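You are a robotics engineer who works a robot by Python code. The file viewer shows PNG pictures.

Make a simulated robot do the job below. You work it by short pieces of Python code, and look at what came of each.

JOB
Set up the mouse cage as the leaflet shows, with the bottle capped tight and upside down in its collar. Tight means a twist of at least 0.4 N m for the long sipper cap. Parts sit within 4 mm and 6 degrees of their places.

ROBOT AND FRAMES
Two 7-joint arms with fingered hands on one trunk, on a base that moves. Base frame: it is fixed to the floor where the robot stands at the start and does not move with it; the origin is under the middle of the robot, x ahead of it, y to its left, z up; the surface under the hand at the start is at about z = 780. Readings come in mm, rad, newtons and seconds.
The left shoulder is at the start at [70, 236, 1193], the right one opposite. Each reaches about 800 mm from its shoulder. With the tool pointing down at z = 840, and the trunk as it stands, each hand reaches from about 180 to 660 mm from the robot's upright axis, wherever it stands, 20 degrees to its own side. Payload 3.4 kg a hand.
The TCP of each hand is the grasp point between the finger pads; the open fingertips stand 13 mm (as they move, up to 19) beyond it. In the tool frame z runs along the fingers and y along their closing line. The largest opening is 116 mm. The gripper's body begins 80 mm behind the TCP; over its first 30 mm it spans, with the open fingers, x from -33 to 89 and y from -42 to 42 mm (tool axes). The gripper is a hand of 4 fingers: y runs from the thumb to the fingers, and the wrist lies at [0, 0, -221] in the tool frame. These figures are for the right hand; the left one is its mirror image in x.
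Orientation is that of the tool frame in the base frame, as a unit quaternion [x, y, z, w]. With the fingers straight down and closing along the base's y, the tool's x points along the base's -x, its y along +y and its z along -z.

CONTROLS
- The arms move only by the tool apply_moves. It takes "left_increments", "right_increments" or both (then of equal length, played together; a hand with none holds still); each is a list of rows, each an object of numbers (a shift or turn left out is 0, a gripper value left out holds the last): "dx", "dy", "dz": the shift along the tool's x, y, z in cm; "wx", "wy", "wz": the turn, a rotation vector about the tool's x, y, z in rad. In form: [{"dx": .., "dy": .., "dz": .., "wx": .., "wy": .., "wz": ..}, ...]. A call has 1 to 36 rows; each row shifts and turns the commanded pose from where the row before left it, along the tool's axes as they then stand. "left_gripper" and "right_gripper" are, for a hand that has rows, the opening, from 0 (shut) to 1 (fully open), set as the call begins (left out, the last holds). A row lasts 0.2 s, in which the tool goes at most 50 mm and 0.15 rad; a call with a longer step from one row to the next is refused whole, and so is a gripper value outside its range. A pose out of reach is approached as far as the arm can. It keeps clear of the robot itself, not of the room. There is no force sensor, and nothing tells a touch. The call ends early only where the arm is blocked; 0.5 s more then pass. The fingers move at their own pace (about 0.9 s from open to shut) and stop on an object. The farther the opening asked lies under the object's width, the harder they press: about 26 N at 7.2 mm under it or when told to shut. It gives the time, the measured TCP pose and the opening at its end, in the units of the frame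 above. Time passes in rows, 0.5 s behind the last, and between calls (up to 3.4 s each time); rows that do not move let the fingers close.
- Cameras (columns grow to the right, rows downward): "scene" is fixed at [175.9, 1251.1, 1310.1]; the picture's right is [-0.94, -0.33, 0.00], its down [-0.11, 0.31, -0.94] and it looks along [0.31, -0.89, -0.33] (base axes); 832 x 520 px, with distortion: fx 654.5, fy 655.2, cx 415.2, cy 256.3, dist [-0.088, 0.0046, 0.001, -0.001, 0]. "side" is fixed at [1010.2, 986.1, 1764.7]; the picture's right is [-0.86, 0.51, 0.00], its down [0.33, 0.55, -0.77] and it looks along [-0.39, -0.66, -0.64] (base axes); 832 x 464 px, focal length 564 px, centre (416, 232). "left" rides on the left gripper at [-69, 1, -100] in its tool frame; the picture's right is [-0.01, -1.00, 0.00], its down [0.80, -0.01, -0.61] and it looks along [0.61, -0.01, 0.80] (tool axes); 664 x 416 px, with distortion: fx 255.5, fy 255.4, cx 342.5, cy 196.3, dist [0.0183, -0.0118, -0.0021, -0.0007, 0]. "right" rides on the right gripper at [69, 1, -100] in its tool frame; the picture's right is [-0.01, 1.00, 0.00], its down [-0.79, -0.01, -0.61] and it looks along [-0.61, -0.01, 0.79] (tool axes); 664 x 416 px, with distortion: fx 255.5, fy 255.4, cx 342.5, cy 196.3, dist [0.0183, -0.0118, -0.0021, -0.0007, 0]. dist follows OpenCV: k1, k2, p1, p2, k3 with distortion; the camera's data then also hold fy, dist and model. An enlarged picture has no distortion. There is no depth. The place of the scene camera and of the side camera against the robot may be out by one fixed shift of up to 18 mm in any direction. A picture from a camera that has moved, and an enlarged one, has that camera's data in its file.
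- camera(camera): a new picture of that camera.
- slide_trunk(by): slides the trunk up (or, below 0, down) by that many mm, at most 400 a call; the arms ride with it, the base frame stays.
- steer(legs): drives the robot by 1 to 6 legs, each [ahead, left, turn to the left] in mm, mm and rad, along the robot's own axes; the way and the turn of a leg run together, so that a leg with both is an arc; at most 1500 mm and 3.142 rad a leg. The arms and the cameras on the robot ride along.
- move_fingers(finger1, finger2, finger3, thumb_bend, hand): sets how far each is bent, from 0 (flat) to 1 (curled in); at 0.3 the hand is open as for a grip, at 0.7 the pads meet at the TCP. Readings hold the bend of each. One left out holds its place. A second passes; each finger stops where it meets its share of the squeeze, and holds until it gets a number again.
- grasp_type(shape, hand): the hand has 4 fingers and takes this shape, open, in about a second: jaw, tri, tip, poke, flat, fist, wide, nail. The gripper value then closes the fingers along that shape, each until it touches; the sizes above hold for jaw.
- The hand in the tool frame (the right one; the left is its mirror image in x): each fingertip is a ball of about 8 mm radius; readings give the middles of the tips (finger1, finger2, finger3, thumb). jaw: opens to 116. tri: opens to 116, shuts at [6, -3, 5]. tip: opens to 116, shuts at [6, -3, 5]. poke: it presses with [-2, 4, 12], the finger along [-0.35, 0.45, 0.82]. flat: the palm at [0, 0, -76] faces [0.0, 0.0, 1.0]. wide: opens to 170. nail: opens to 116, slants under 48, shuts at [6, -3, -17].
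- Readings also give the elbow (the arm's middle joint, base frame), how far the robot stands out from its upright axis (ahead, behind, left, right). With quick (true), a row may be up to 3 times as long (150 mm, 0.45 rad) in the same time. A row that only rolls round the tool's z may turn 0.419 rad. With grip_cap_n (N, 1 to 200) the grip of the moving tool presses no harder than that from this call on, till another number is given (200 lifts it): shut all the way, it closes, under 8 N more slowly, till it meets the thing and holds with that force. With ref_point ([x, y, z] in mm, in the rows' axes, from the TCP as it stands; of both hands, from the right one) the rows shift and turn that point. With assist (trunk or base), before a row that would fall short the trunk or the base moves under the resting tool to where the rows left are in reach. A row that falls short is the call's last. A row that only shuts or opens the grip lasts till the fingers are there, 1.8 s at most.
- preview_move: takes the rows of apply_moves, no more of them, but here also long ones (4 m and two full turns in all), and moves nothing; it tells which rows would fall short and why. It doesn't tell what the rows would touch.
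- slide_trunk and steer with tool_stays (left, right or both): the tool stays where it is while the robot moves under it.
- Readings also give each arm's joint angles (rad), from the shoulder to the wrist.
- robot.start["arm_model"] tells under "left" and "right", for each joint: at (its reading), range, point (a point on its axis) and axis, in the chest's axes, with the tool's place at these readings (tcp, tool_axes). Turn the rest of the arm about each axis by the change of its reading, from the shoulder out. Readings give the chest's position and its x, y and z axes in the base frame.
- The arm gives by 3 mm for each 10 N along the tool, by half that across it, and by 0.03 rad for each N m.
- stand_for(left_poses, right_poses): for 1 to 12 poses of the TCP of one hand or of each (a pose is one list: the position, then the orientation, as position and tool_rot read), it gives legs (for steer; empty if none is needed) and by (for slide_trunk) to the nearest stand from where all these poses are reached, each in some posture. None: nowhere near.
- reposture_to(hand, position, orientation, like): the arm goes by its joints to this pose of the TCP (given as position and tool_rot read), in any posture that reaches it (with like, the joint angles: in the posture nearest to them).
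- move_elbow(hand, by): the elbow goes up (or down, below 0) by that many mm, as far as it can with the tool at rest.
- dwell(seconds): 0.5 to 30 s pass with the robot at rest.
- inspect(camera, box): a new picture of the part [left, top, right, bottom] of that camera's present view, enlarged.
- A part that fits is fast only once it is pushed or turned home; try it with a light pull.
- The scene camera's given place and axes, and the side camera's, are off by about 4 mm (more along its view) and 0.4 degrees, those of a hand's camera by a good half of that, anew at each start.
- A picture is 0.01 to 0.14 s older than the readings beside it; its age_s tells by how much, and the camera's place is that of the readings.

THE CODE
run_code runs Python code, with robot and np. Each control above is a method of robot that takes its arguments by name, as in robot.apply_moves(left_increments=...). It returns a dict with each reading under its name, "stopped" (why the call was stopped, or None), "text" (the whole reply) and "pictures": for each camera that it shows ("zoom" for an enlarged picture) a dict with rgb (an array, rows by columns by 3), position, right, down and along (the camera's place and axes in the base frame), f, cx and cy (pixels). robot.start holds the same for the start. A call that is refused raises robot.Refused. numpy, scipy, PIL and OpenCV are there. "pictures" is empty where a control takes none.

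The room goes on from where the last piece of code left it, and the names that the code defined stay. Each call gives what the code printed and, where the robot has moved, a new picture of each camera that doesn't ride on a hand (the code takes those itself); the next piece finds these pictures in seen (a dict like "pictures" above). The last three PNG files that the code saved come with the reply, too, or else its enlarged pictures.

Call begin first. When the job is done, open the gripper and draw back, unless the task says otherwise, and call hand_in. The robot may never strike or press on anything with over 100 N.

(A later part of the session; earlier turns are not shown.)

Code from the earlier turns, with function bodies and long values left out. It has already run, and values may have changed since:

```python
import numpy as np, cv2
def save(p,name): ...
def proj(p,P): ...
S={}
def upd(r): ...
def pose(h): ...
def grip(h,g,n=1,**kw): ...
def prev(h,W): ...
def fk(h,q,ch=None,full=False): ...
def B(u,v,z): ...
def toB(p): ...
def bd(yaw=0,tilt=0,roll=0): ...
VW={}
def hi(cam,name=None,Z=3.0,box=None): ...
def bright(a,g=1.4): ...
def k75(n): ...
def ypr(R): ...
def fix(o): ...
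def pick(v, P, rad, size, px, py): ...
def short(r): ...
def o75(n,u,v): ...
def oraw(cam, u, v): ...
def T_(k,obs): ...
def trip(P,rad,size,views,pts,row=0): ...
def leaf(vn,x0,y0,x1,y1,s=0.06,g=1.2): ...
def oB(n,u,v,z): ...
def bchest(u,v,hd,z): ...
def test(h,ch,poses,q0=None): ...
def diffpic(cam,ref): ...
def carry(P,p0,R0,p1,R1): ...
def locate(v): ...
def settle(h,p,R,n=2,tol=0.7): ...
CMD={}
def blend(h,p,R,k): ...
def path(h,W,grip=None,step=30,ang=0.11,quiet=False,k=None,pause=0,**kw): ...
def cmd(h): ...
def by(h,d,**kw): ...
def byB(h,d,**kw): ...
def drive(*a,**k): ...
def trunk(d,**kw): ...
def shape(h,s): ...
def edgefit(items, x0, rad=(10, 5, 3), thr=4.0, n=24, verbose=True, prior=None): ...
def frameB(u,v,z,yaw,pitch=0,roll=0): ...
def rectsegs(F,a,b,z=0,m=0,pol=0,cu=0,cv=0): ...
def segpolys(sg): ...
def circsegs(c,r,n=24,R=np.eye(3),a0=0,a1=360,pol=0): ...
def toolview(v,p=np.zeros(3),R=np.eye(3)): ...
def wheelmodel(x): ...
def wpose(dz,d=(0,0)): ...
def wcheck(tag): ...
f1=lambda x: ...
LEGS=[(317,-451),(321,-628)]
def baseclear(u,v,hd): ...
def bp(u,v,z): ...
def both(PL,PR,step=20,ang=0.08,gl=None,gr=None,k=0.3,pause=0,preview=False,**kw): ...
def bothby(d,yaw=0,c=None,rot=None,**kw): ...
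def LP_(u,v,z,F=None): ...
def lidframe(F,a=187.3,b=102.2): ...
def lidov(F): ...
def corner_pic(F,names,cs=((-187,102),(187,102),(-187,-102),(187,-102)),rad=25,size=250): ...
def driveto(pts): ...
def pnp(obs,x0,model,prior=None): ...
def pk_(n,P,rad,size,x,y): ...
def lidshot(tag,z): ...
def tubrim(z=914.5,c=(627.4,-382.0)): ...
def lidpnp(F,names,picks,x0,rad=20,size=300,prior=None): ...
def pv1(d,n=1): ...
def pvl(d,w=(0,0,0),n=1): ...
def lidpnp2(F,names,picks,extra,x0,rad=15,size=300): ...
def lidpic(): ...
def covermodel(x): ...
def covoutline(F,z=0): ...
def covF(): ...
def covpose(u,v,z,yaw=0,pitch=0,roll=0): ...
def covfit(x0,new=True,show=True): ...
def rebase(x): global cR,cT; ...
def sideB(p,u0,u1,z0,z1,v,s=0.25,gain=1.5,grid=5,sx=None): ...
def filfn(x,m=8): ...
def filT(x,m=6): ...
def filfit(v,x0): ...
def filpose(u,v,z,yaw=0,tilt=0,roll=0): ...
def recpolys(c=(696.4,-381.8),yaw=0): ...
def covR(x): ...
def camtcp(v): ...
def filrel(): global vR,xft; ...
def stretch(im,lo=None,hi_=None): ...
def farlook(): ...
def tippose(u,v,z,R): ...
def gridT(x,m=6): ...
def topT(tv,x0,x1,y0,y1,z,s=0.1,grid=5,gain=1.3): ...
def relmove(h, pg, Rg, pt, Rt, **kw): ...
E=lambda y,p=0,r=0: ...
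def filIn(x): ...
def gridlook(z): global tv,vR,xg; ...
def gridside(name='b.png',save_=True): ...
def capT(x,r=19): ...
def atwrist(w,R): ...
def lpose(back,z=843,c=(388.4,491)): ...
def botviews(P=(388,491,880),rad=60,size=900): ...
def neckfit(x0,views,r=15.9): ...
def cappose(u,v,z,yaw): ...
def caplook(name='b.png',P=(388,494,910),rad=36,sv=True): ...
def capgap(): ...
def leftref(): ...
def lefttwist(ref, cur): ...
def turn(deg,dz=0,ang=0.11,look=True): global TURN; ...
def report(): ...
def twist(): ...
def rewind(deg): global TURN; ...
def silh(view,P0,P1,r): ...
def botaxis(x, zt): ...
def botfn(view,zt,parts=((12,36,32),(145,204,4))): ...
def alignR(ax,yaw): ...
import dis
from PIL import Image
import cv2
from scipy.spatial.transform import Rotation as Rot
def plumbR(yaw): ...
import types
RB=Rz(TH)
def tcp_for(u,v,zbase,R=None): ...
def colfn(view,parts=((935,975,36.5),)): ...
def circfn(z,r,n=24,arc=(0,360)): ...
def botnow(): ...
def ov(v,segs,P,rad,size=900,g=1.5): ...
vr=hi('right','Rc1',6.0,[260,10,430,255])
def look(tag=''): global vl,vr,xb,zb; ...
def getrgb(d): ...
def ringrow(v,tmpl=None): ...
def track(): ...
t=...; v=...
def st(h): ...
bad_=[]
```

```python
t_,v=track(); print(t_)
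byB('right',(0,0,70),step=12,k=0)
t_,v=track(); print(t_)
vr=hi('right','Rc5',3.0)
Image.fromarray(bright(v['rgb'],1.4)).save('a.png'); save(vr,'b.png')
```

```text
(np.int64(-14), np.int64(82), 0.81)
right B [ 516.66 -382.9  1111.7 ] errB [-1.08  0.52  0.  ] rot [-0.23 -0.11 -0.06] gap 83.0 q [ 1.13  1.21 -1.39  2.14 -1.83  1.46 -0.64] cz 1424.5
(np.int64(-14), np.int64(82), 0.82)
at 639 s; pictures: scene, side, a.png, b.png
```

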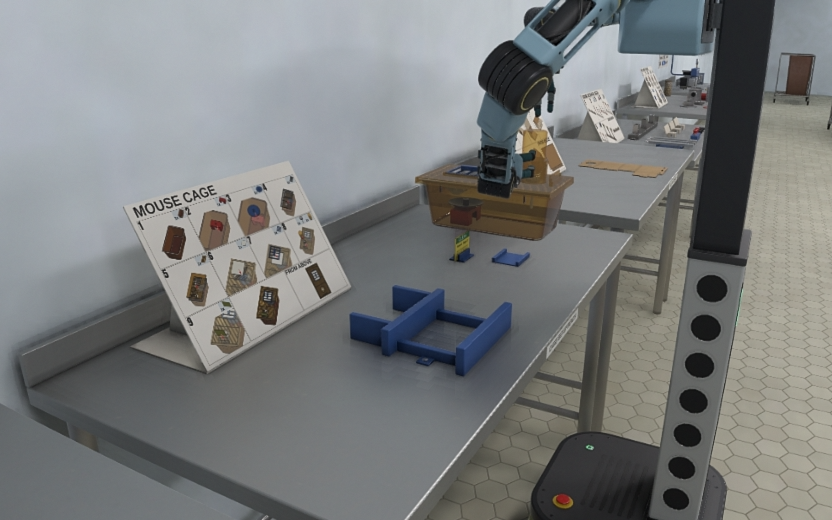

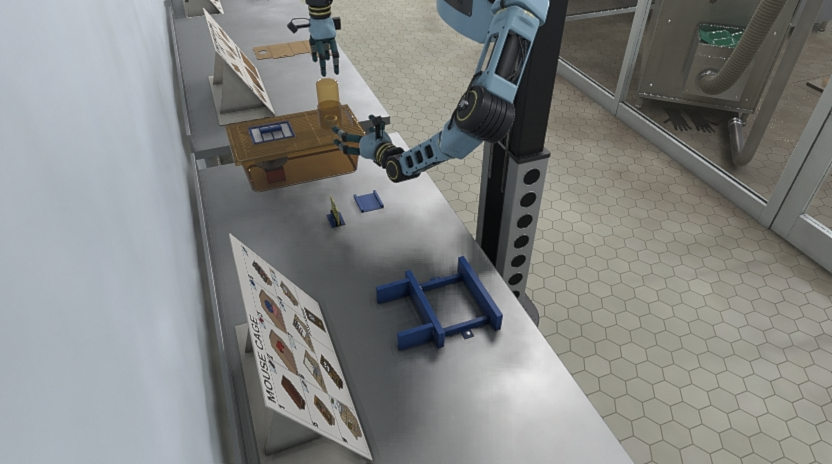

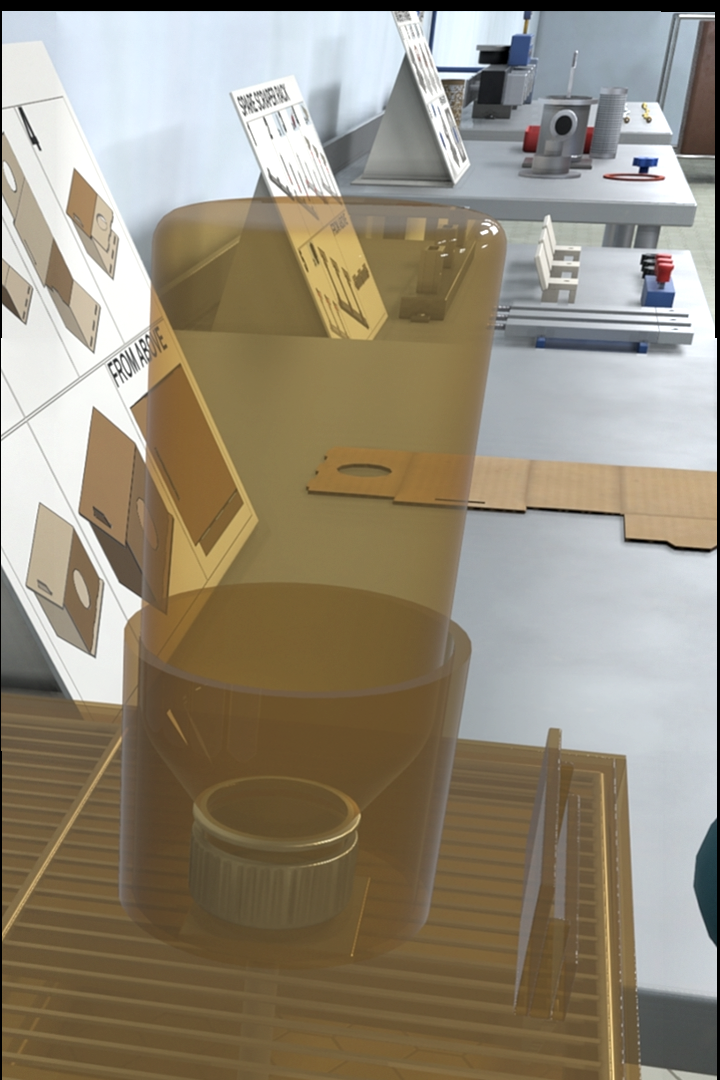

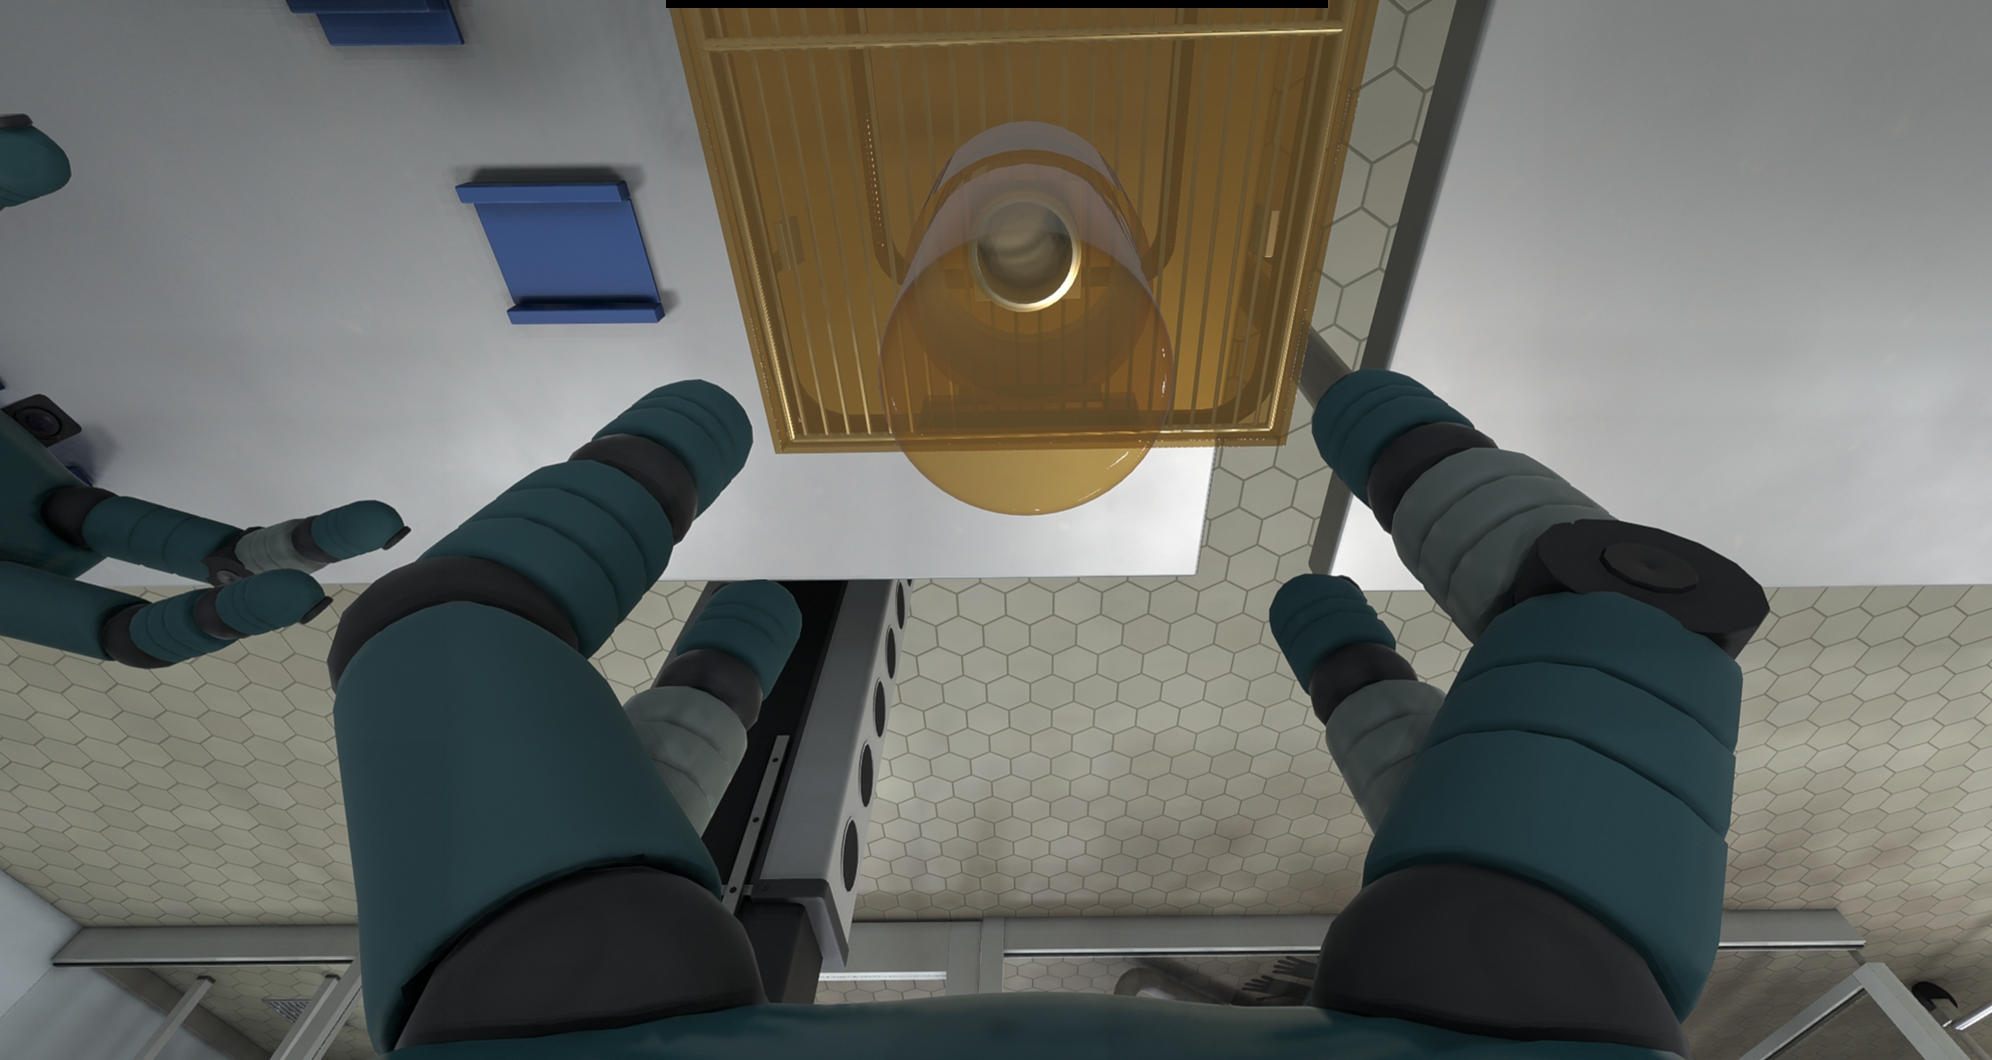

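```python
RC=bd(270,35)
print('x,y,z in bench',[toB(RC[:,i]).round(2) for i in range(3)])
for cz in (1422,1330,1280):
    ch=bchest(127.5,-123.6,0,cz); print(cz)
    test('right',ch,[(B(440,-404,1110),bd(225,0)),(B(440,-404,1110),RC),(B(453,-404,965),RC),(B(440,-300,1050),RC),(B(597,-125,960),RC),(B(597,-125,830),RC)],q0=np.array(S['right_joint angles']))
print(LEGS if False else '')
Image.fromarray(bright(VW['R40']['rgb'],1.2)[:,:1990]).save('a.png')
```

```text
x,y,z in bench [array([0.  , 0.82, 0.57]), array([ 1., -0.,  0.]), array([ 0.  ,  0.57, -0.82])]
1422
right [ 440. -404. 1110.] [ 1.05  1.47 -1.4   2.39 -1.86  1.38 -1.41] err 0.0 0.0 margin 0.12
right [ 440. -404. 1110.] [ 1.51  1.72 -1.97  2.14 -1.17  0.99 -2.98] err 0.0 0.0 margin 0.02
right [ 453. -404.  965.] [ 1.01  1.34 -1.87  1.74 -0.99  0.64  2.98] err 0.0 0.0 margin 0.02
right [ 440. -300. 1050.] [ 0.82  1.39 -1.48  2.18 -1.51  0.72 -2.59] err 0.0 0.0 margin 0.33
right [ 597. -125.  960.] [ 0.88  0.44 -1.44  1.24 -1.58  0.81 -2.57] err 0.0 0.0 margin 0.43
right [ 597. -125.  830.] [ 0.73 -0.02 -1.38  0.32 -1.23  0.76  2.98] err 8.5 0.1 margin 0.02
1330
right [ 440. -404. 1110.] [ 1.26  1.52 -1.26  2.45 -1.57  1.59 -1.42] err 0.0 0.0 margin 0.06
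right [ 440. -404. 1110.] [ 1.3   1.82 -1.48  2.25 -1.03  1.19 -2.87] err 0.0 0.0 margin 0.13
right [ 453. -404.  965.] [-0.51  1.24  0.07  2.   -1.41  1.12 -2.97] err 0.0 0.0 margin 0.03
right [ 440. -300. 1050.] [-0.1   1.42 -0.25  2.36 -1.45  1.02 -2.48] err 0.0 0.0 margin 0.15
right [ 597. -125.  960.] [ 0.75  0.48 -1.04  1.52 -1.85  1.15 -2.39] err 0.0 0.0 margin 0.61
right [ 597. -125.  830.] [ 0.72  0.33 -1.25  1.08 -1.69  0.86 -2.71] err 0.0 0.0 margin 0.29
1280
right [ 440. -404. 1110.] [ 1.4   1.5  -1.19  2.43 -1.42  1.72 -1.41] err 0.0 0.0 margin 0.08
right [ 440. -404. 1110.] [ 1.43  1.83 -1.41  2.26 -0.96  1.33 -2.78] err 0.0 0.0 margin 0.22
right [ 453. -404.  965.] [ 1.58  1.67 -2.04  2.1  -1.15  0.98 -2.98] err 0.0 0.0 margin 0.02
right [ 440. -300. 1050.] [ 1.47  1.58 -1.67  2.42 -1.25  1.01 -2.46] err 0.0 0.0 margin 0.10
right [ 597. -125.  960.] [ 1.25  0.61 -1.59  1.62 -1.46  0.88 -2.28] err 0.0 0.0 margin 0.72
right [ 597. -125.  830.] [ 0.96  0.46 -1.54  1.29 -1.52  0.77 -2.54] err 0.0 0.0 margin 0.46
at 639 s; pictures: a.png
```

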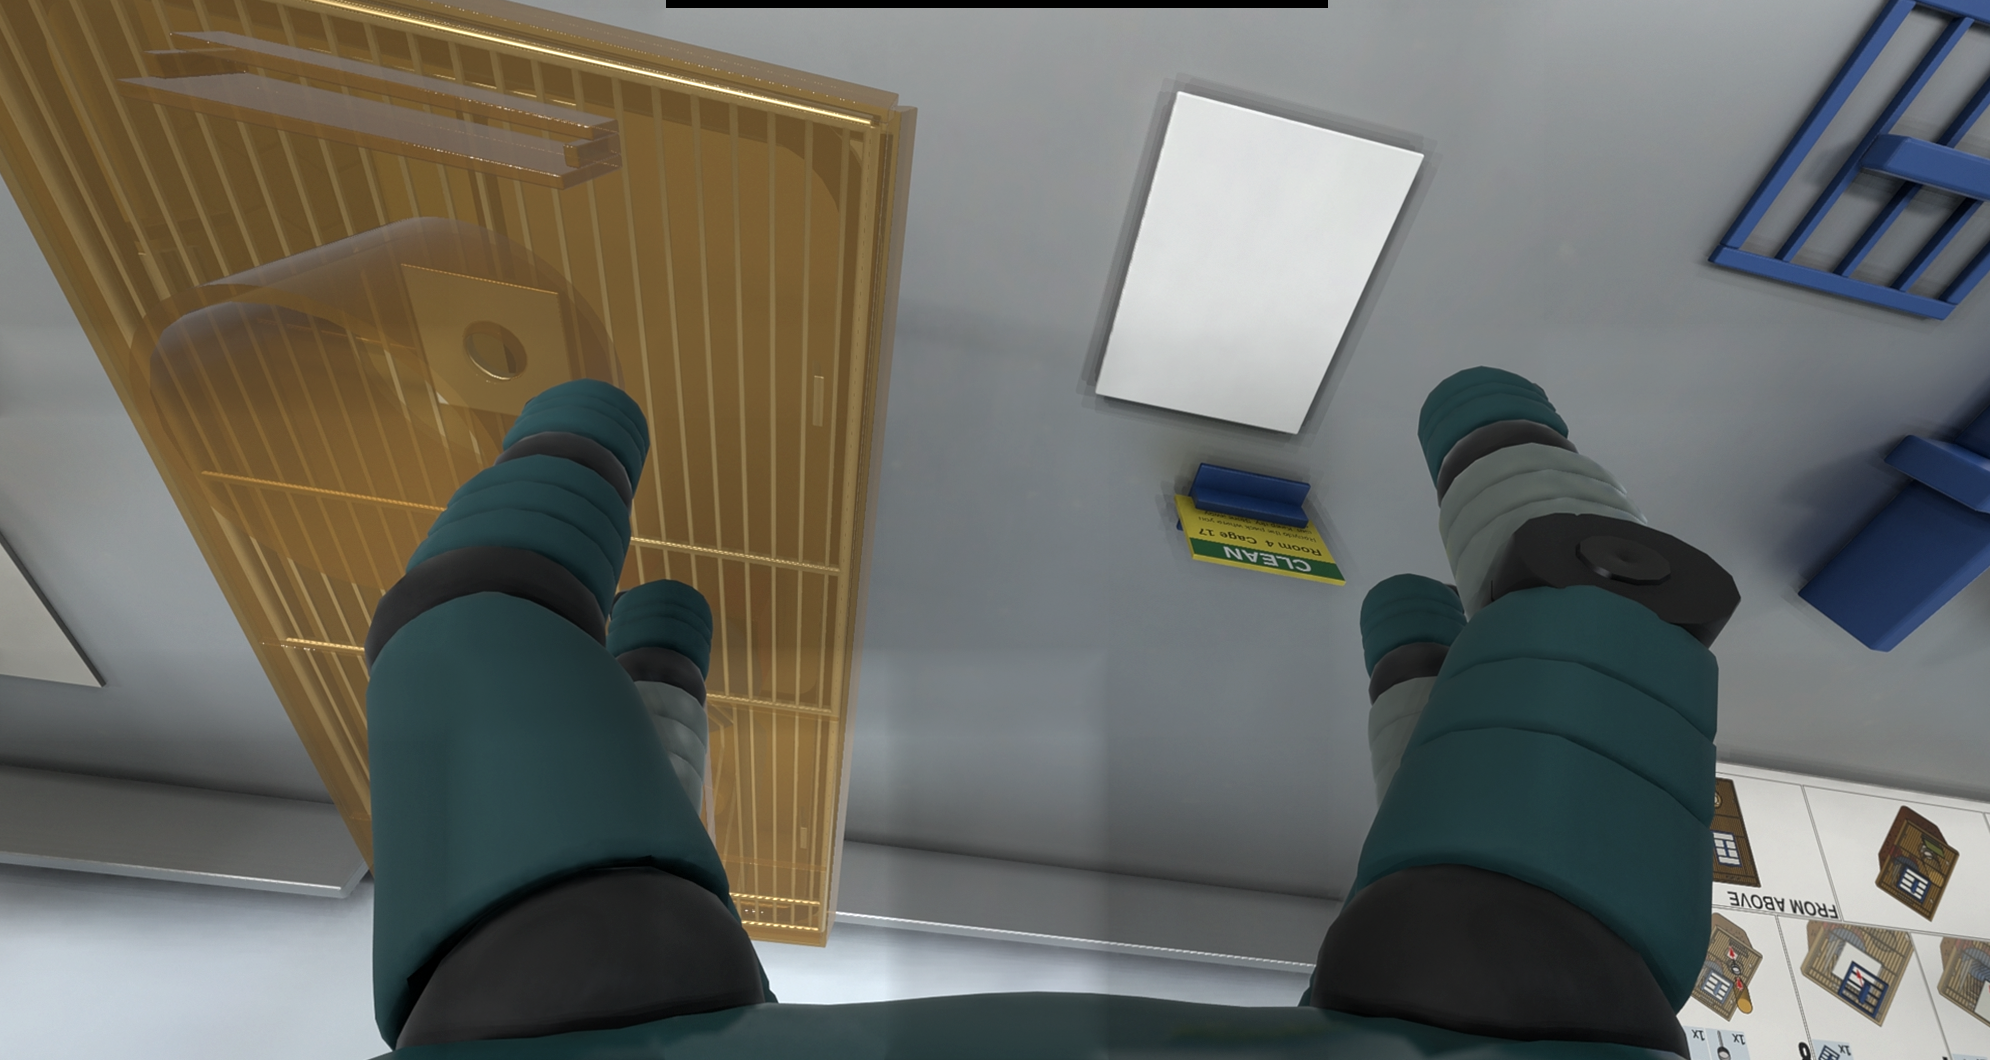

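```python
RCL=bd(-90,-35); RRO=bd(90,-30)
print('left x,y,z',[toB(RCL[:,i]).round(2) for i in range(3)]); print('right x,y,z',[toB(RRO[:,i]).round(2) for i in range(3)])
for cz in (1300,1260):
    ch=bchest(127.5,-123.6,0,cz); print(cz)
    test('right',ch,[(B(490,-480,1130),bd(135,0)),(B(453,-540,1080),RRO),(B(453,-520,1010),RRO)],q0=np.array(S['right_joint angles']))
    test('left',ch,[(B(597,-80,960),RCL),(B(597,-80,830),RCL),(B(597,-80,960),RCL),(B(480,-200,1040),RCL),(B(453,-360,1040),RCL),(B(453,-360,965),RCL)],q0=np.array([1.0,0.8,-1.5,1.6,-1.7,1.0,-1.0]))
WR=[(B(500,-440,1130),bd(150,0)),(B(453,-540,1090),RRO)]
print(prev('right',WR)['text'][:60])
```

```text
left x,y,z [array([-0.  ,  0.82, -0.57]), array([1., 0., 0.]), array([ 0.  , -0.57, -0.82])]
right x,y,z [array([-0.  , -0.87, -0.5 ]), array([-1.,  0.,  0.]), array([ 0.  ,  0.5 , -0.87])]
1300
right [ 490. -480. 1130.] [ 1.33  1.54 -1.15  2.16 -1.48  1.72 -0.16] err 0.0 0.0 margin 0.29
right [ 453. -540. 1080.] [ 1.09  1.85 -1.28  1.86 -0.96  1.39 -0.08] err 0.0 0.0 margin 0.62
right [ 453. -520. 1010.] [ 0.95  1.78 -1.35  1.88 -1.    1.16 -0.12] err 0.0 0.0 margin 0.64
left [597. -80. 960.] [ 1.06  0.7  -1.4   1.63 -1.53  0.97 -2.39] err 0.0 0.0 margin 0.61
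left [597. -80. 830.] [ 0.84  0.53 -1.4   1.26 -1.53  0.82 -2.68] err 0.0 0.0 margin 0.32
left [597. -80. 960.] [ 1.03  0.7  -1.36  1.63 -1.55  0.99 -2.39] err 0.0 0.0 margin 0.61
left [ 480. -200. 1040.] [ 1.19  0.53 -1.47  2.05 -1.84  1.03 -1.67] err 0.0 0.0 margin 0.47
left [ 453. -360. 1040.] [ 1.28 -0.04 -1.58  1.62 -1.92  0.98 -1.46] err 0.0 0.0 margin 0.36
left [ 453. -360.  965.] [ 1.17 -0.06 -1.69  1.52 -2.01  0.85 -1.5 ] err 0.0 0.0 margin 0.34
1260
right [ 490. -480. 1130.] [ 1.44  1.51 -1.13  2.12 -1.41  1.84 -0.15] err 0.0 0.0 margin 0.17
right [ 453. -540. 1080.] [ 1.17  1.86 -1.23  1.87 -0.95  1.5  -0.01] err 0.0 0.0 margin 0.51
right [ 453. -520. 1010.] [ 1.02  1.83 -1.31  1.92 -0.98  1.27 -0.07] err 0.0 0.0 margin 0.60
left [597. -80. 960.] [ 1.12  0.73 -1.37  1.69 -1.5   1.03 -2.33] err 0.0 0.0 margin 0.67
left [597. -80. 830.] [ 0.91  0.6  -1.41  1.4  -1.55  0.86 -2.57] err 0.0 0.0 margin 0.43
left [597. -80. 960.] [ 1.1   0.73 -1.34  1.69 -1.52  1.05 -2.33] err 0.0 0.0 margin 0.67
left [ 480. -200. 1040.] [ 1.28  0.53 -1.43  2.08 -1.75  1.07 -1.64] err 0.0 0.0 margin 0.44
left [ 453. -360. 1040.] [ 1.39 -0.05 -1.55  1.65 -1.83  1.01 -1.43] err 0.0 0.0 margin 0.36
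left [ 453. -360.  965.] [ 1.27 -0.05 -1.67  1.58 -1.93  0.88 -1.45] err 0.0 0.0 margin 0.35
every row is in reach
right fingertips at the last pose, as now bent (base frame): [[311.0, -611.0, 1076.0], [316.0, -578.0, 1095.0], [415.0, -594.0, 1095.0], [410.0, -626.0, 1077.0]]
every row is in reach
right fingertips at the last pose, as
at 639 s; pictures: scene, side
```

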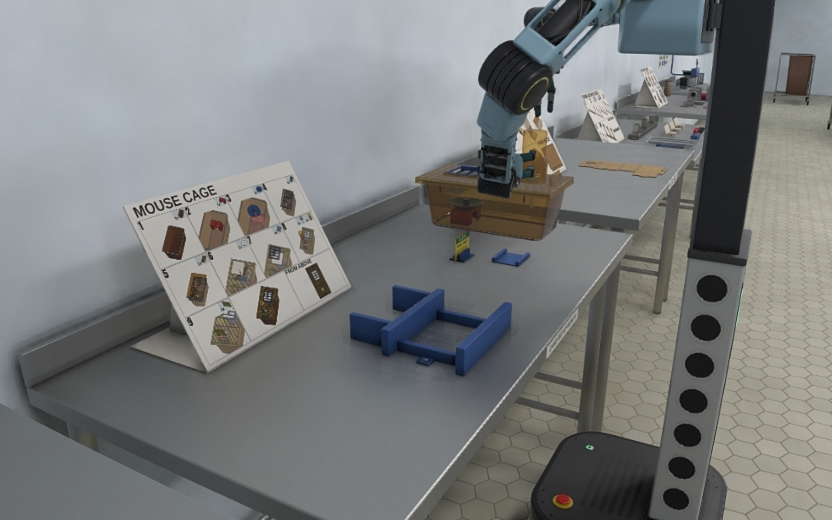

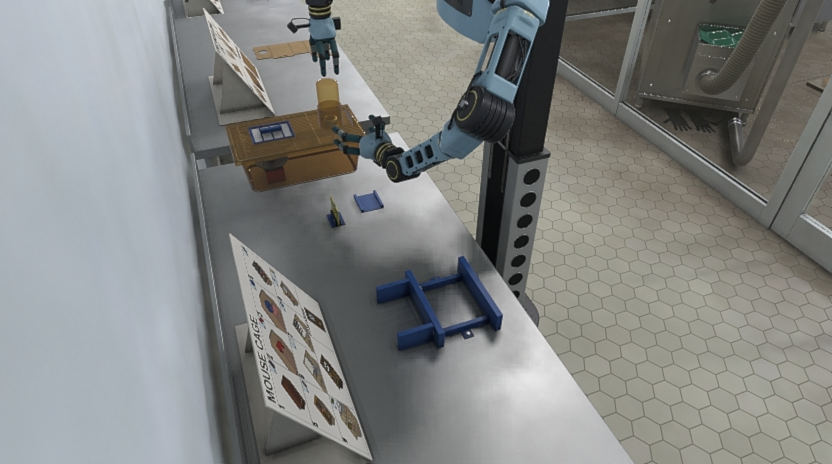

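```python
path('right',WR,step=25,ang=0.1,k=0,grip=1.0)
WL=[(B(540,-20,1060),bd(-60,-90))]
if not S['bad'] and prev('left',WL)['text'].startswith('every'):
    path('left',WL,step=25,ang=0.1,k=0)
trunk(-130,tool_stays='both')
st('left'); st('right')
q0=np.array(S['left_joint angles'])
ch=bchest(127.5,-123.6,0,S['chest position'][2])
q1=test('left',ch,[(B(570,-20,1020),RCL)],q0=np.array([1.0,0.8,-1.4,1.7,-1.55,1.0,-2.2]))
for t_ in np.linspace(0,1,6):
    o_=fk('left',q0+(q1-q0)*t_); print(toB(o_[0]).round(), toB(o_[1][:,2]).round(2))
```

```text
right B [ 453.   -540.78 1089.6 ] errB [ 0.   -0.78 -0.4 ] rot [ 0.27 -0.08  0.04] gap 115.9 q [ 0.97  1.74 -1.49  1.78 -0.98  1.11 -0.24] cz 1419.8
every row is in reach
left fingertips at the last pose, as now bent (base frame): [[583.0, -88.0, 1079.0], [582.0, -88.0, 1041.0], [482.0, -127.0, 1041.0], [480.0, -126.0, 1078.0]]
left B [ 539.2   -21.55 1060.9 ] errB [-0.8  -1.55  0.9 ] rot [ 0.22  0.08 -0.08] gap 92.2 q [ 0.65  1.02 -1.68  1.67 -2.4  -0.77 -1.52] cz 1423.6
chest [110.8, -142.4, 1291.0]
left B [ 539.1  -19.9 1062.3] gap 92.2 q [ 0.83  1.33 -1.63  2.14 -2.31 -0.52 -1.48] bend [0.38, 0.38, 0.38, 0.38] chestz 1291.0
right B [ 452.5 -540.8 1089.4] gap 115.9 q [ 1.15  1.88 -1.28  1.89 -0.96  1.44 -0.06] bend [0.3, 0.3, 0.3, 0.29] chestz 1291.0
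left [ 570.  -20. 1020.] [ 1.08  0.97 -1.27  1.88 -1.44  1.1  -2.37] err 0.0 0.0 margin 0.63
[ 537.  -20. 1063.] [ 0.5  -0.87  0.  ]
[ 586.  -17. 1031.] [ 0.56 -0.8  -0.23]
[ 614.  -13. 1007.] [ 0.54 -0.72 -0.44]
[620. -12. 995.] [ 0.42 -0.66 -0.62]
[605. -16. 999.] [ 0.24 -0.61 -0.75]
[ 574.  -20. 1019.] [-0.   -0.57 -0.82]
at 648 s; pictures: scene, side
```

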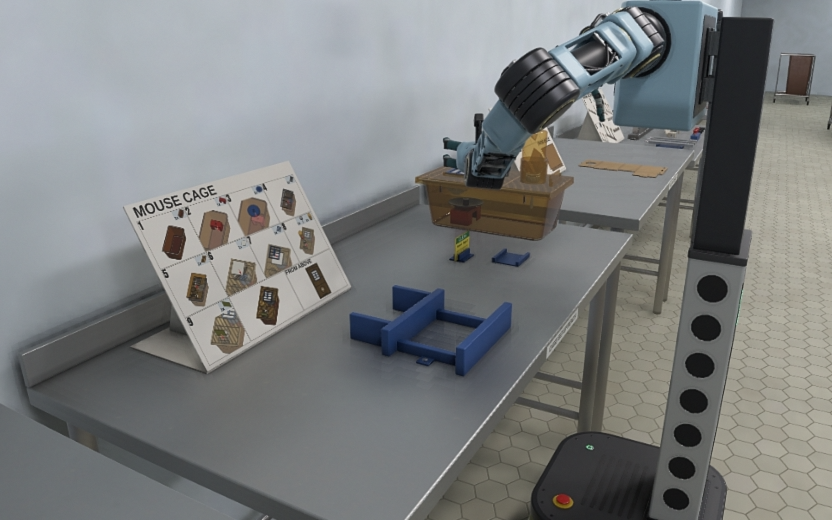

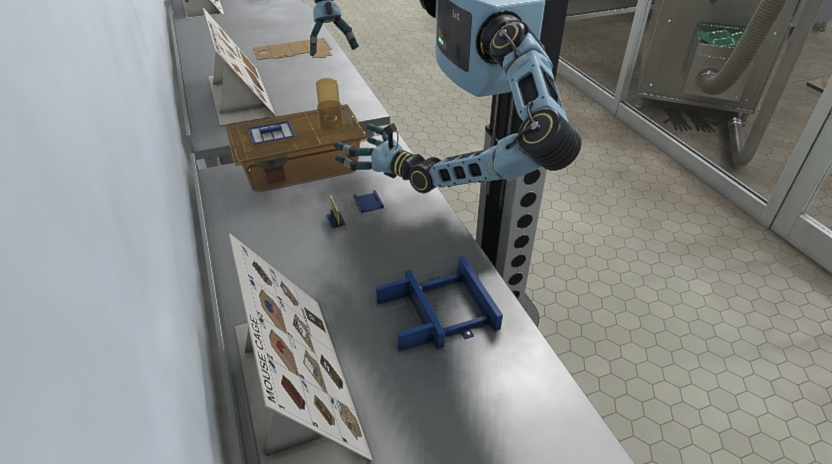

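```python
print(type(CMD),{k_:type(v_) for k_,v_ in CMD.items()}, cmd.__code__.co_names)
pt=B(570,-20,1020)
r=robot.reposture_to(hand='left',position=[float(a_) for a_ in pt],orientation=[float(a_) for a_ in Rot.from_matrix(RCL).as_quat()],like=[float(a_) for a_ in q1])
upd(r); print(r['stopped'])
st('left')
print(CMD)
```

```text
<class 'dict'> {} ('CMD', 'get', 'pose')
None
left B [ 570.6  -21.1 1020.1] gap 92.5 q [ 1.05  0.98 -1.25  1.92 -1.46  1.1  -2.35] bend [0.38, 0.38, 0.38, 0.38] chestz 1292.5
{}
at 650 s; pictures: scene, side
```

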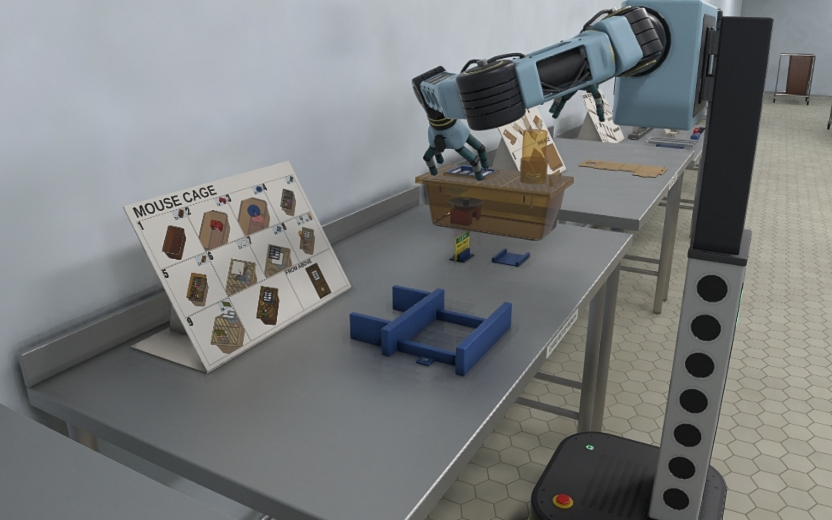

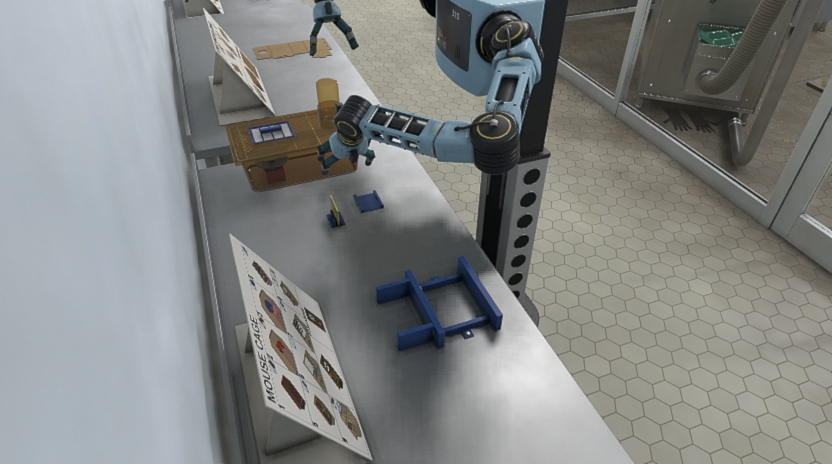

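```python
vl=hi('left','Lk1',3.0)
shape('left','tip'); print(S['left_fingertips'],S['left_finger_gap'],S['left_bend'])
for g_ in (0.25,0.0):
    grip('left',g_,5,grip_cap_n=6); print(g_,S['left_fingertips'])
vl2=hi('left','Lk2',3.0)
vs=hi('scene','Sk2',6.0,[405,100,505,200])
vr=hi('right','Rk2',3.0)
save(vl,'a.png'); 
Image.fromarray(np.hstack([cv2.resize(bright(vl2['rgb'],1.3),None,fx=0.6,fy=0.6)[:600],bright(vs['rgb'],1.4)[:600]])).save('b.png')
save(vr,'c.png')
```

```text
[[-18.3, 65.6, 4.6], [19.0, 65.7, 4.9], [19.4, -65.6, 5.1], [-18.5, -66.4, 5.0]] 115.8 [0.3, 0.3, 0.3, 0.26]
left B [ 570.7  -21.1 1019.9] gap 28.9 q [ 1.05  0.98 -1.25  1.92 -1.46  1.1  -2.35] bend [0.6, 0.6, 0.6, 0.6] chestz 1292.5
0.25 [[-19.3, 22.9, 4.9], [19.3, 23.3, 5.4], [18.5, -22.4, 5.3], [-18.4, -21.0, 4.7]]
left B [ 570.7  -21.1 1019.9] gap 0.1 q [ 1.05  0.98 -1.25  1.92 -1.46  1.1  -2.35] bend [0.71, 0.71, 0.71, 0.7] chestz 1292.5
0.0 [[-18.5, 6.7, 4.9], [18.7, 6.4, 4.4], [18.8, -5.8, 3.4], [-18.8, -5.6, 4.8]]
at 655 s; pictures: scene, side, a.png, b.png, c.png
```

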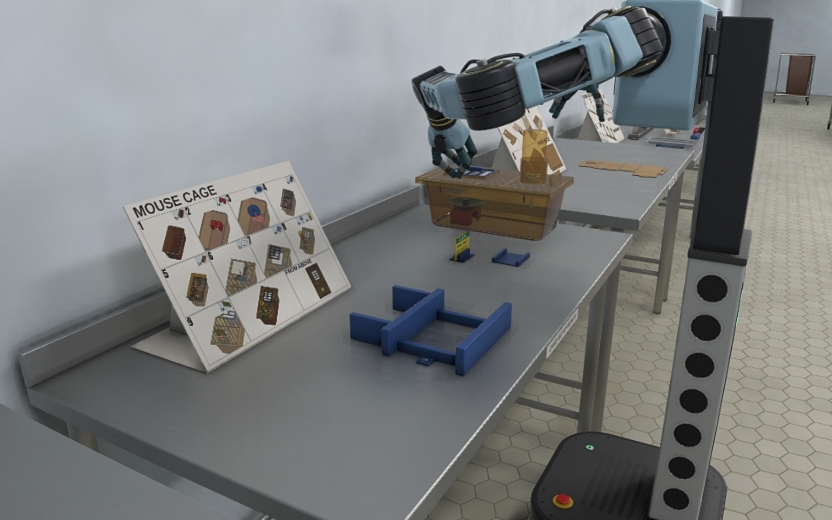

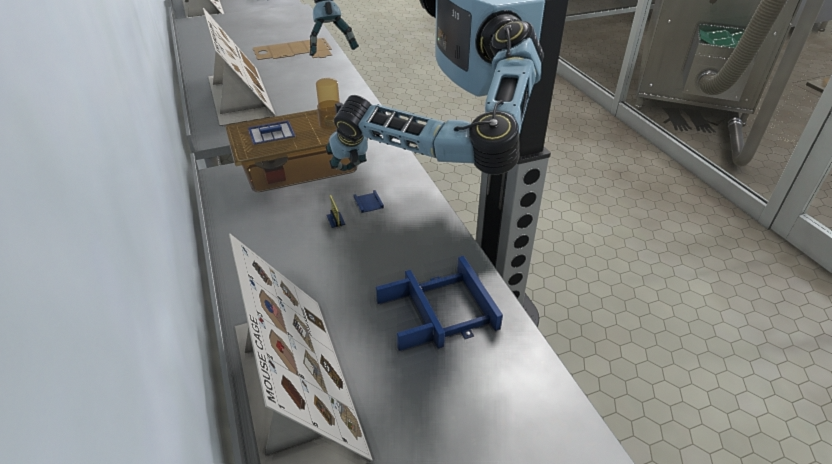

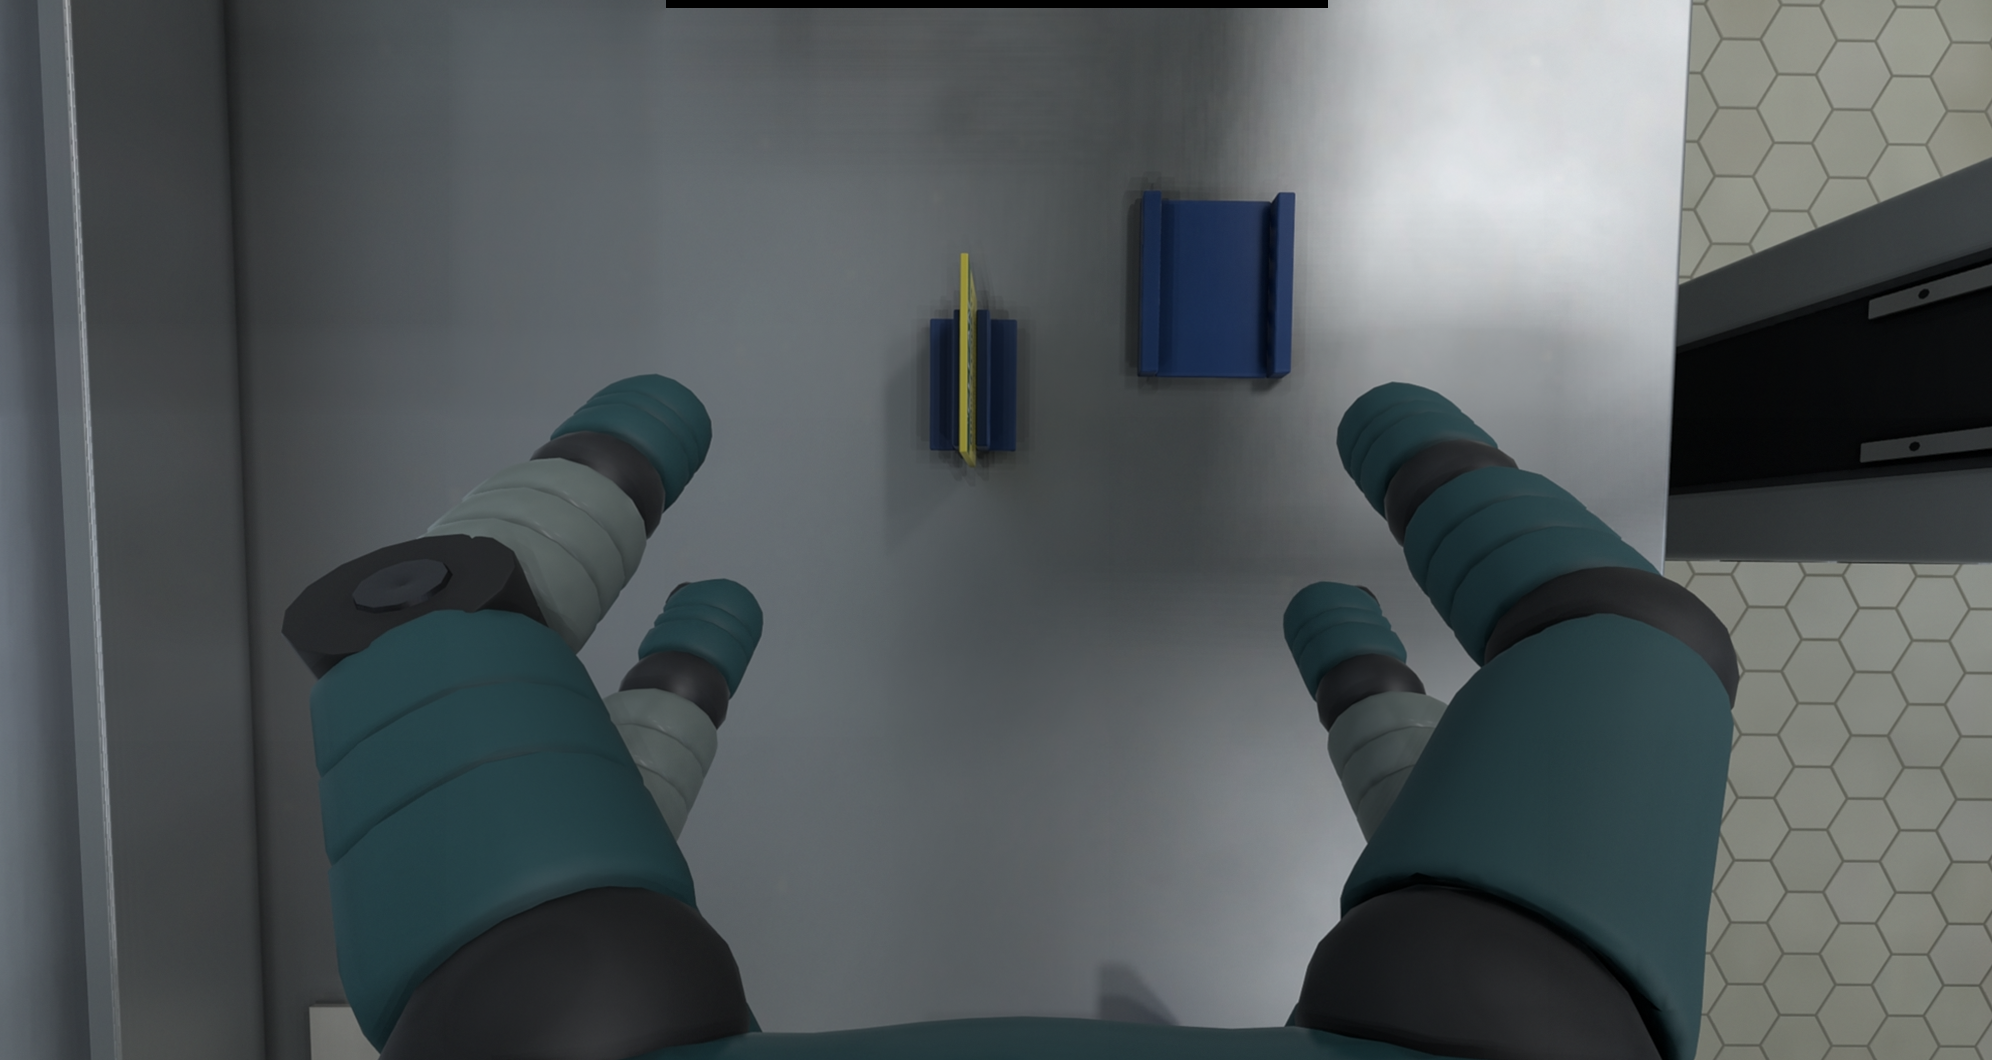

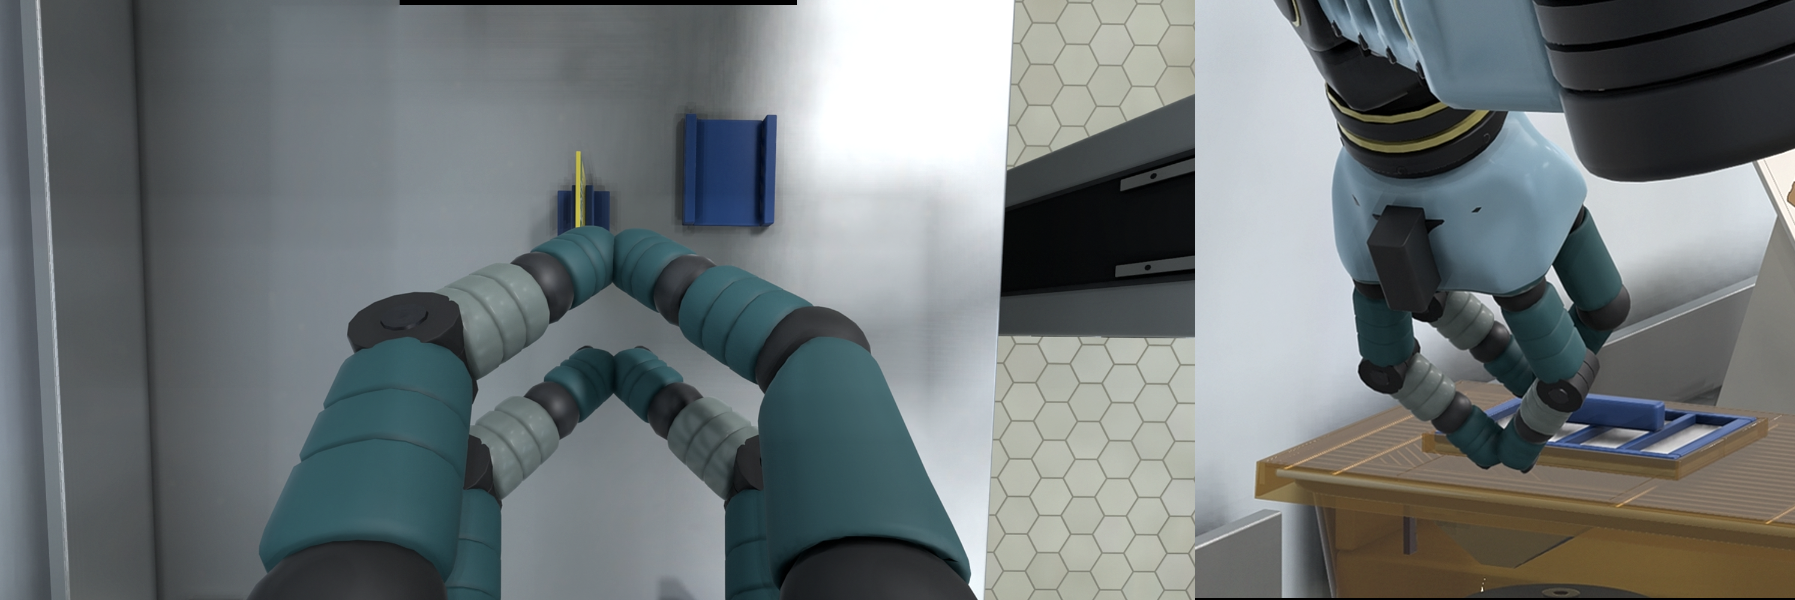

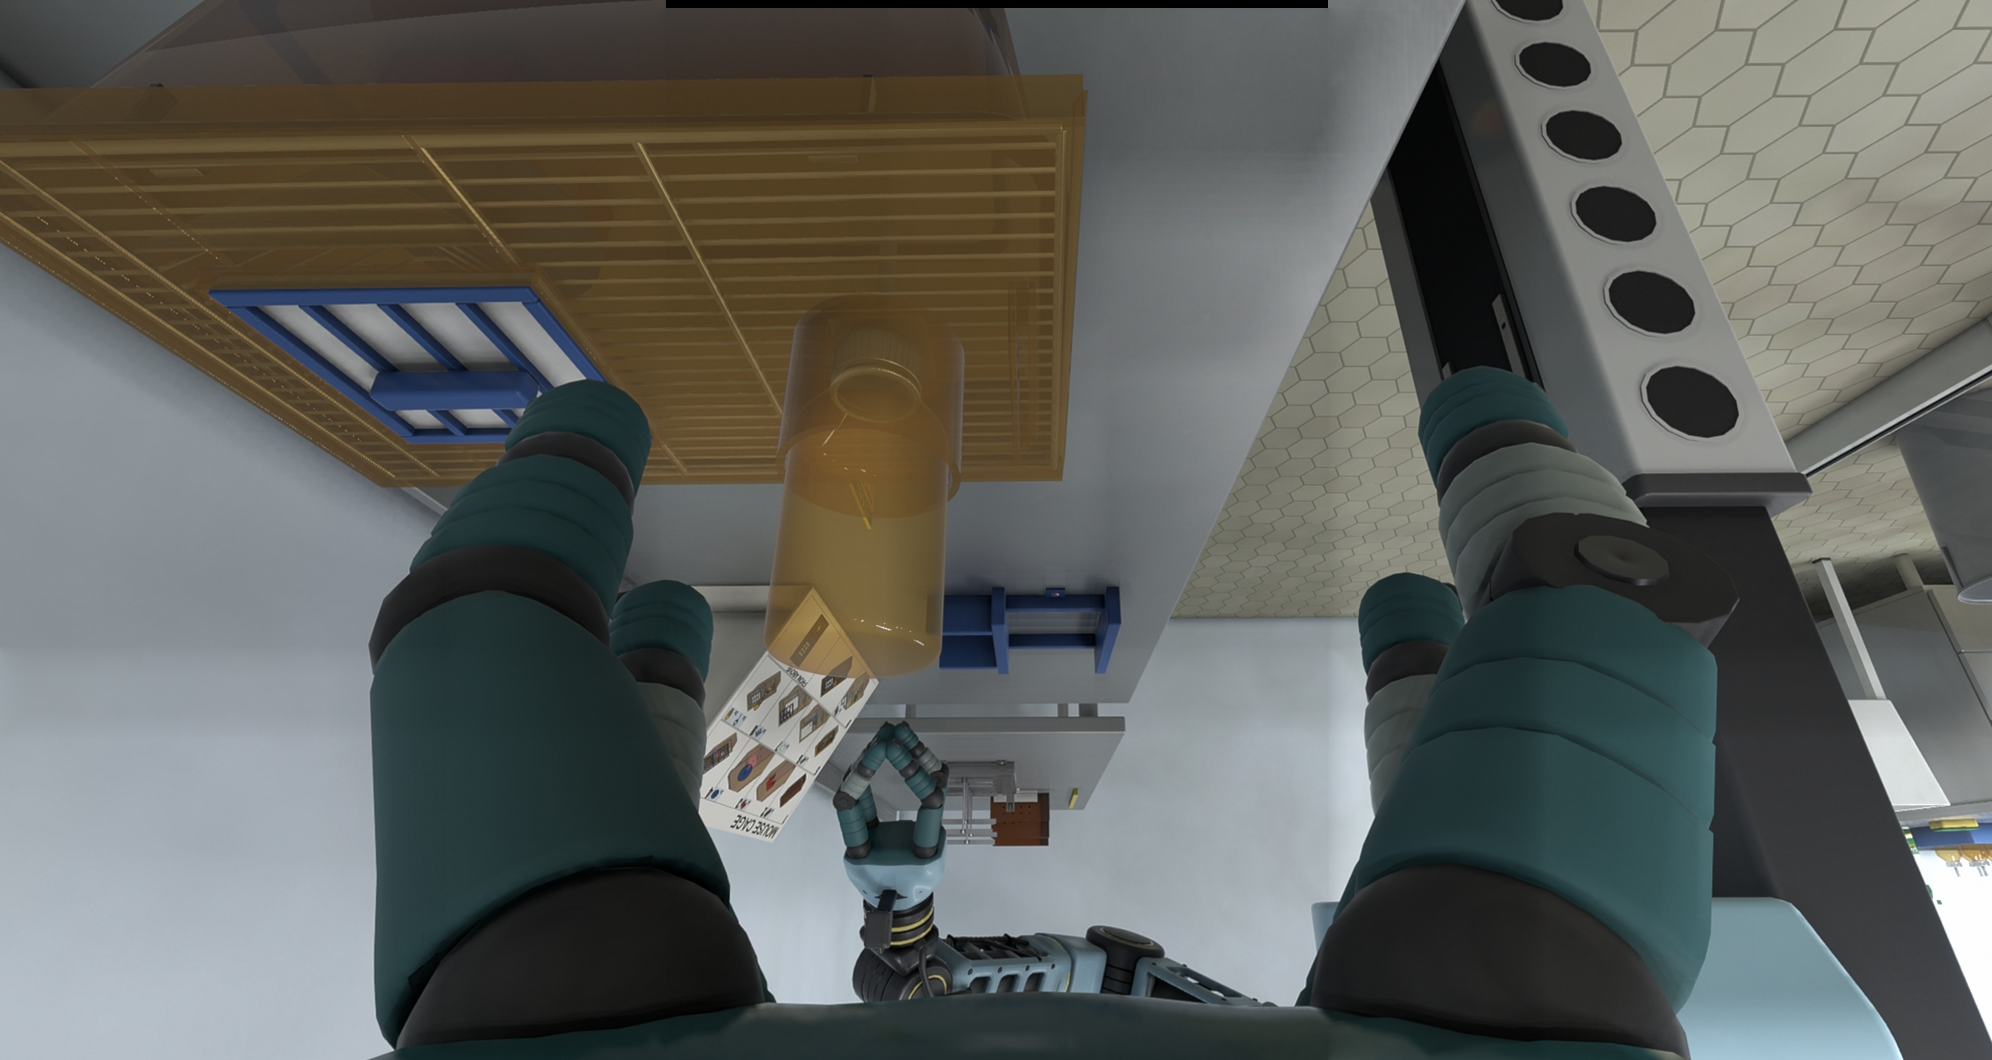

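```python
vs=hi('scene','Sk3',6.0,[440,222,485,272]); vd=hi('side','Dk3',6.0,[315,185,355,235])
vl=VW['Lk1']
ims=[sideB(VW['R40'],0,1,0,1,0) if False else None]
def frontB(view,v0,v1,z0,z1,u,s=0.15,gain=1.4,grid=10):
    vv=np.arange(v1,v0,-s); zz=np.arange(z1,z0,-s)
    V_,Z_=np.meshgrid(vv,zz)
    P_=np.stack([np.full_like(V_,u),V_,Z_],-1).reshape(-1,3)@RB.T
    q_=proj(view,P_).reshape(V_.shape+(2,)).astype(np.float32)
    im=bright(cv2.remap(view['rgb'],q_[...,0],q_[...,1],cv2.INTER_CUBIC),gain).copy()
    for a_ in np.arange(np.ceil(v0/grid)*grid,v1,grid):
        X=int((v1-a_)/s); cv2.line(im,(X,0),(X,12),(0,255,255),1); cv2.line(im,(X,im.shape[0]-12),(X,im.shape[0]),(0,255,255),1); cv2.putText(im,str(int(a_)),(X-16,26),0,0.4,(0,255,255),1)
    for a_ in np.arange(np.ceil(z0/grid)*grid,z1,grid):
        Y=int((z1-a_)/s); cv2.line(im,(0,Y),(12,Y),(0,255,255),1); cv2.line(im,(im.shape[1]-12,Y),(im.shape[1],Y),(0,255,255),1); cv2.putText(im,str(int(a_)),(14,Y+4),0,0.4,(0,255,255),1)
    return im
a1=cv2.resize(bright(vs['rgb'],1.4),None,fx=2.5,fy=2.5,interpolation=cv2.INTER_CUBIC); a2=cv2.resize(bright(vd['rgb'],1.4),None,fx=2.5,fy=2.5,interpolation=cv2.INTER_CUBIC)
a3=cv2.resize(bright(vl['rgb'][240:490,900:1050],1.6),None,fx=3,fy=3,interpolation=cv2.INTER_CUBIC)
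print(a1.shape,a2.shape,a3.shape)
Image.fromarray(np.hstack([a1[:750],a2[:750],a3[:750]])).save('a.png')
Image.fromarray(np.hstack([frontB(VW['R40'],-155,-50,775,850,596),frontB(vs,-155,-50,775,850,596)])).save('b.png')
```

```text
(750, 675, 3) (750, 600, 3) (750, 450, 3)
at 655 s; pictures: a.png, b.png
```

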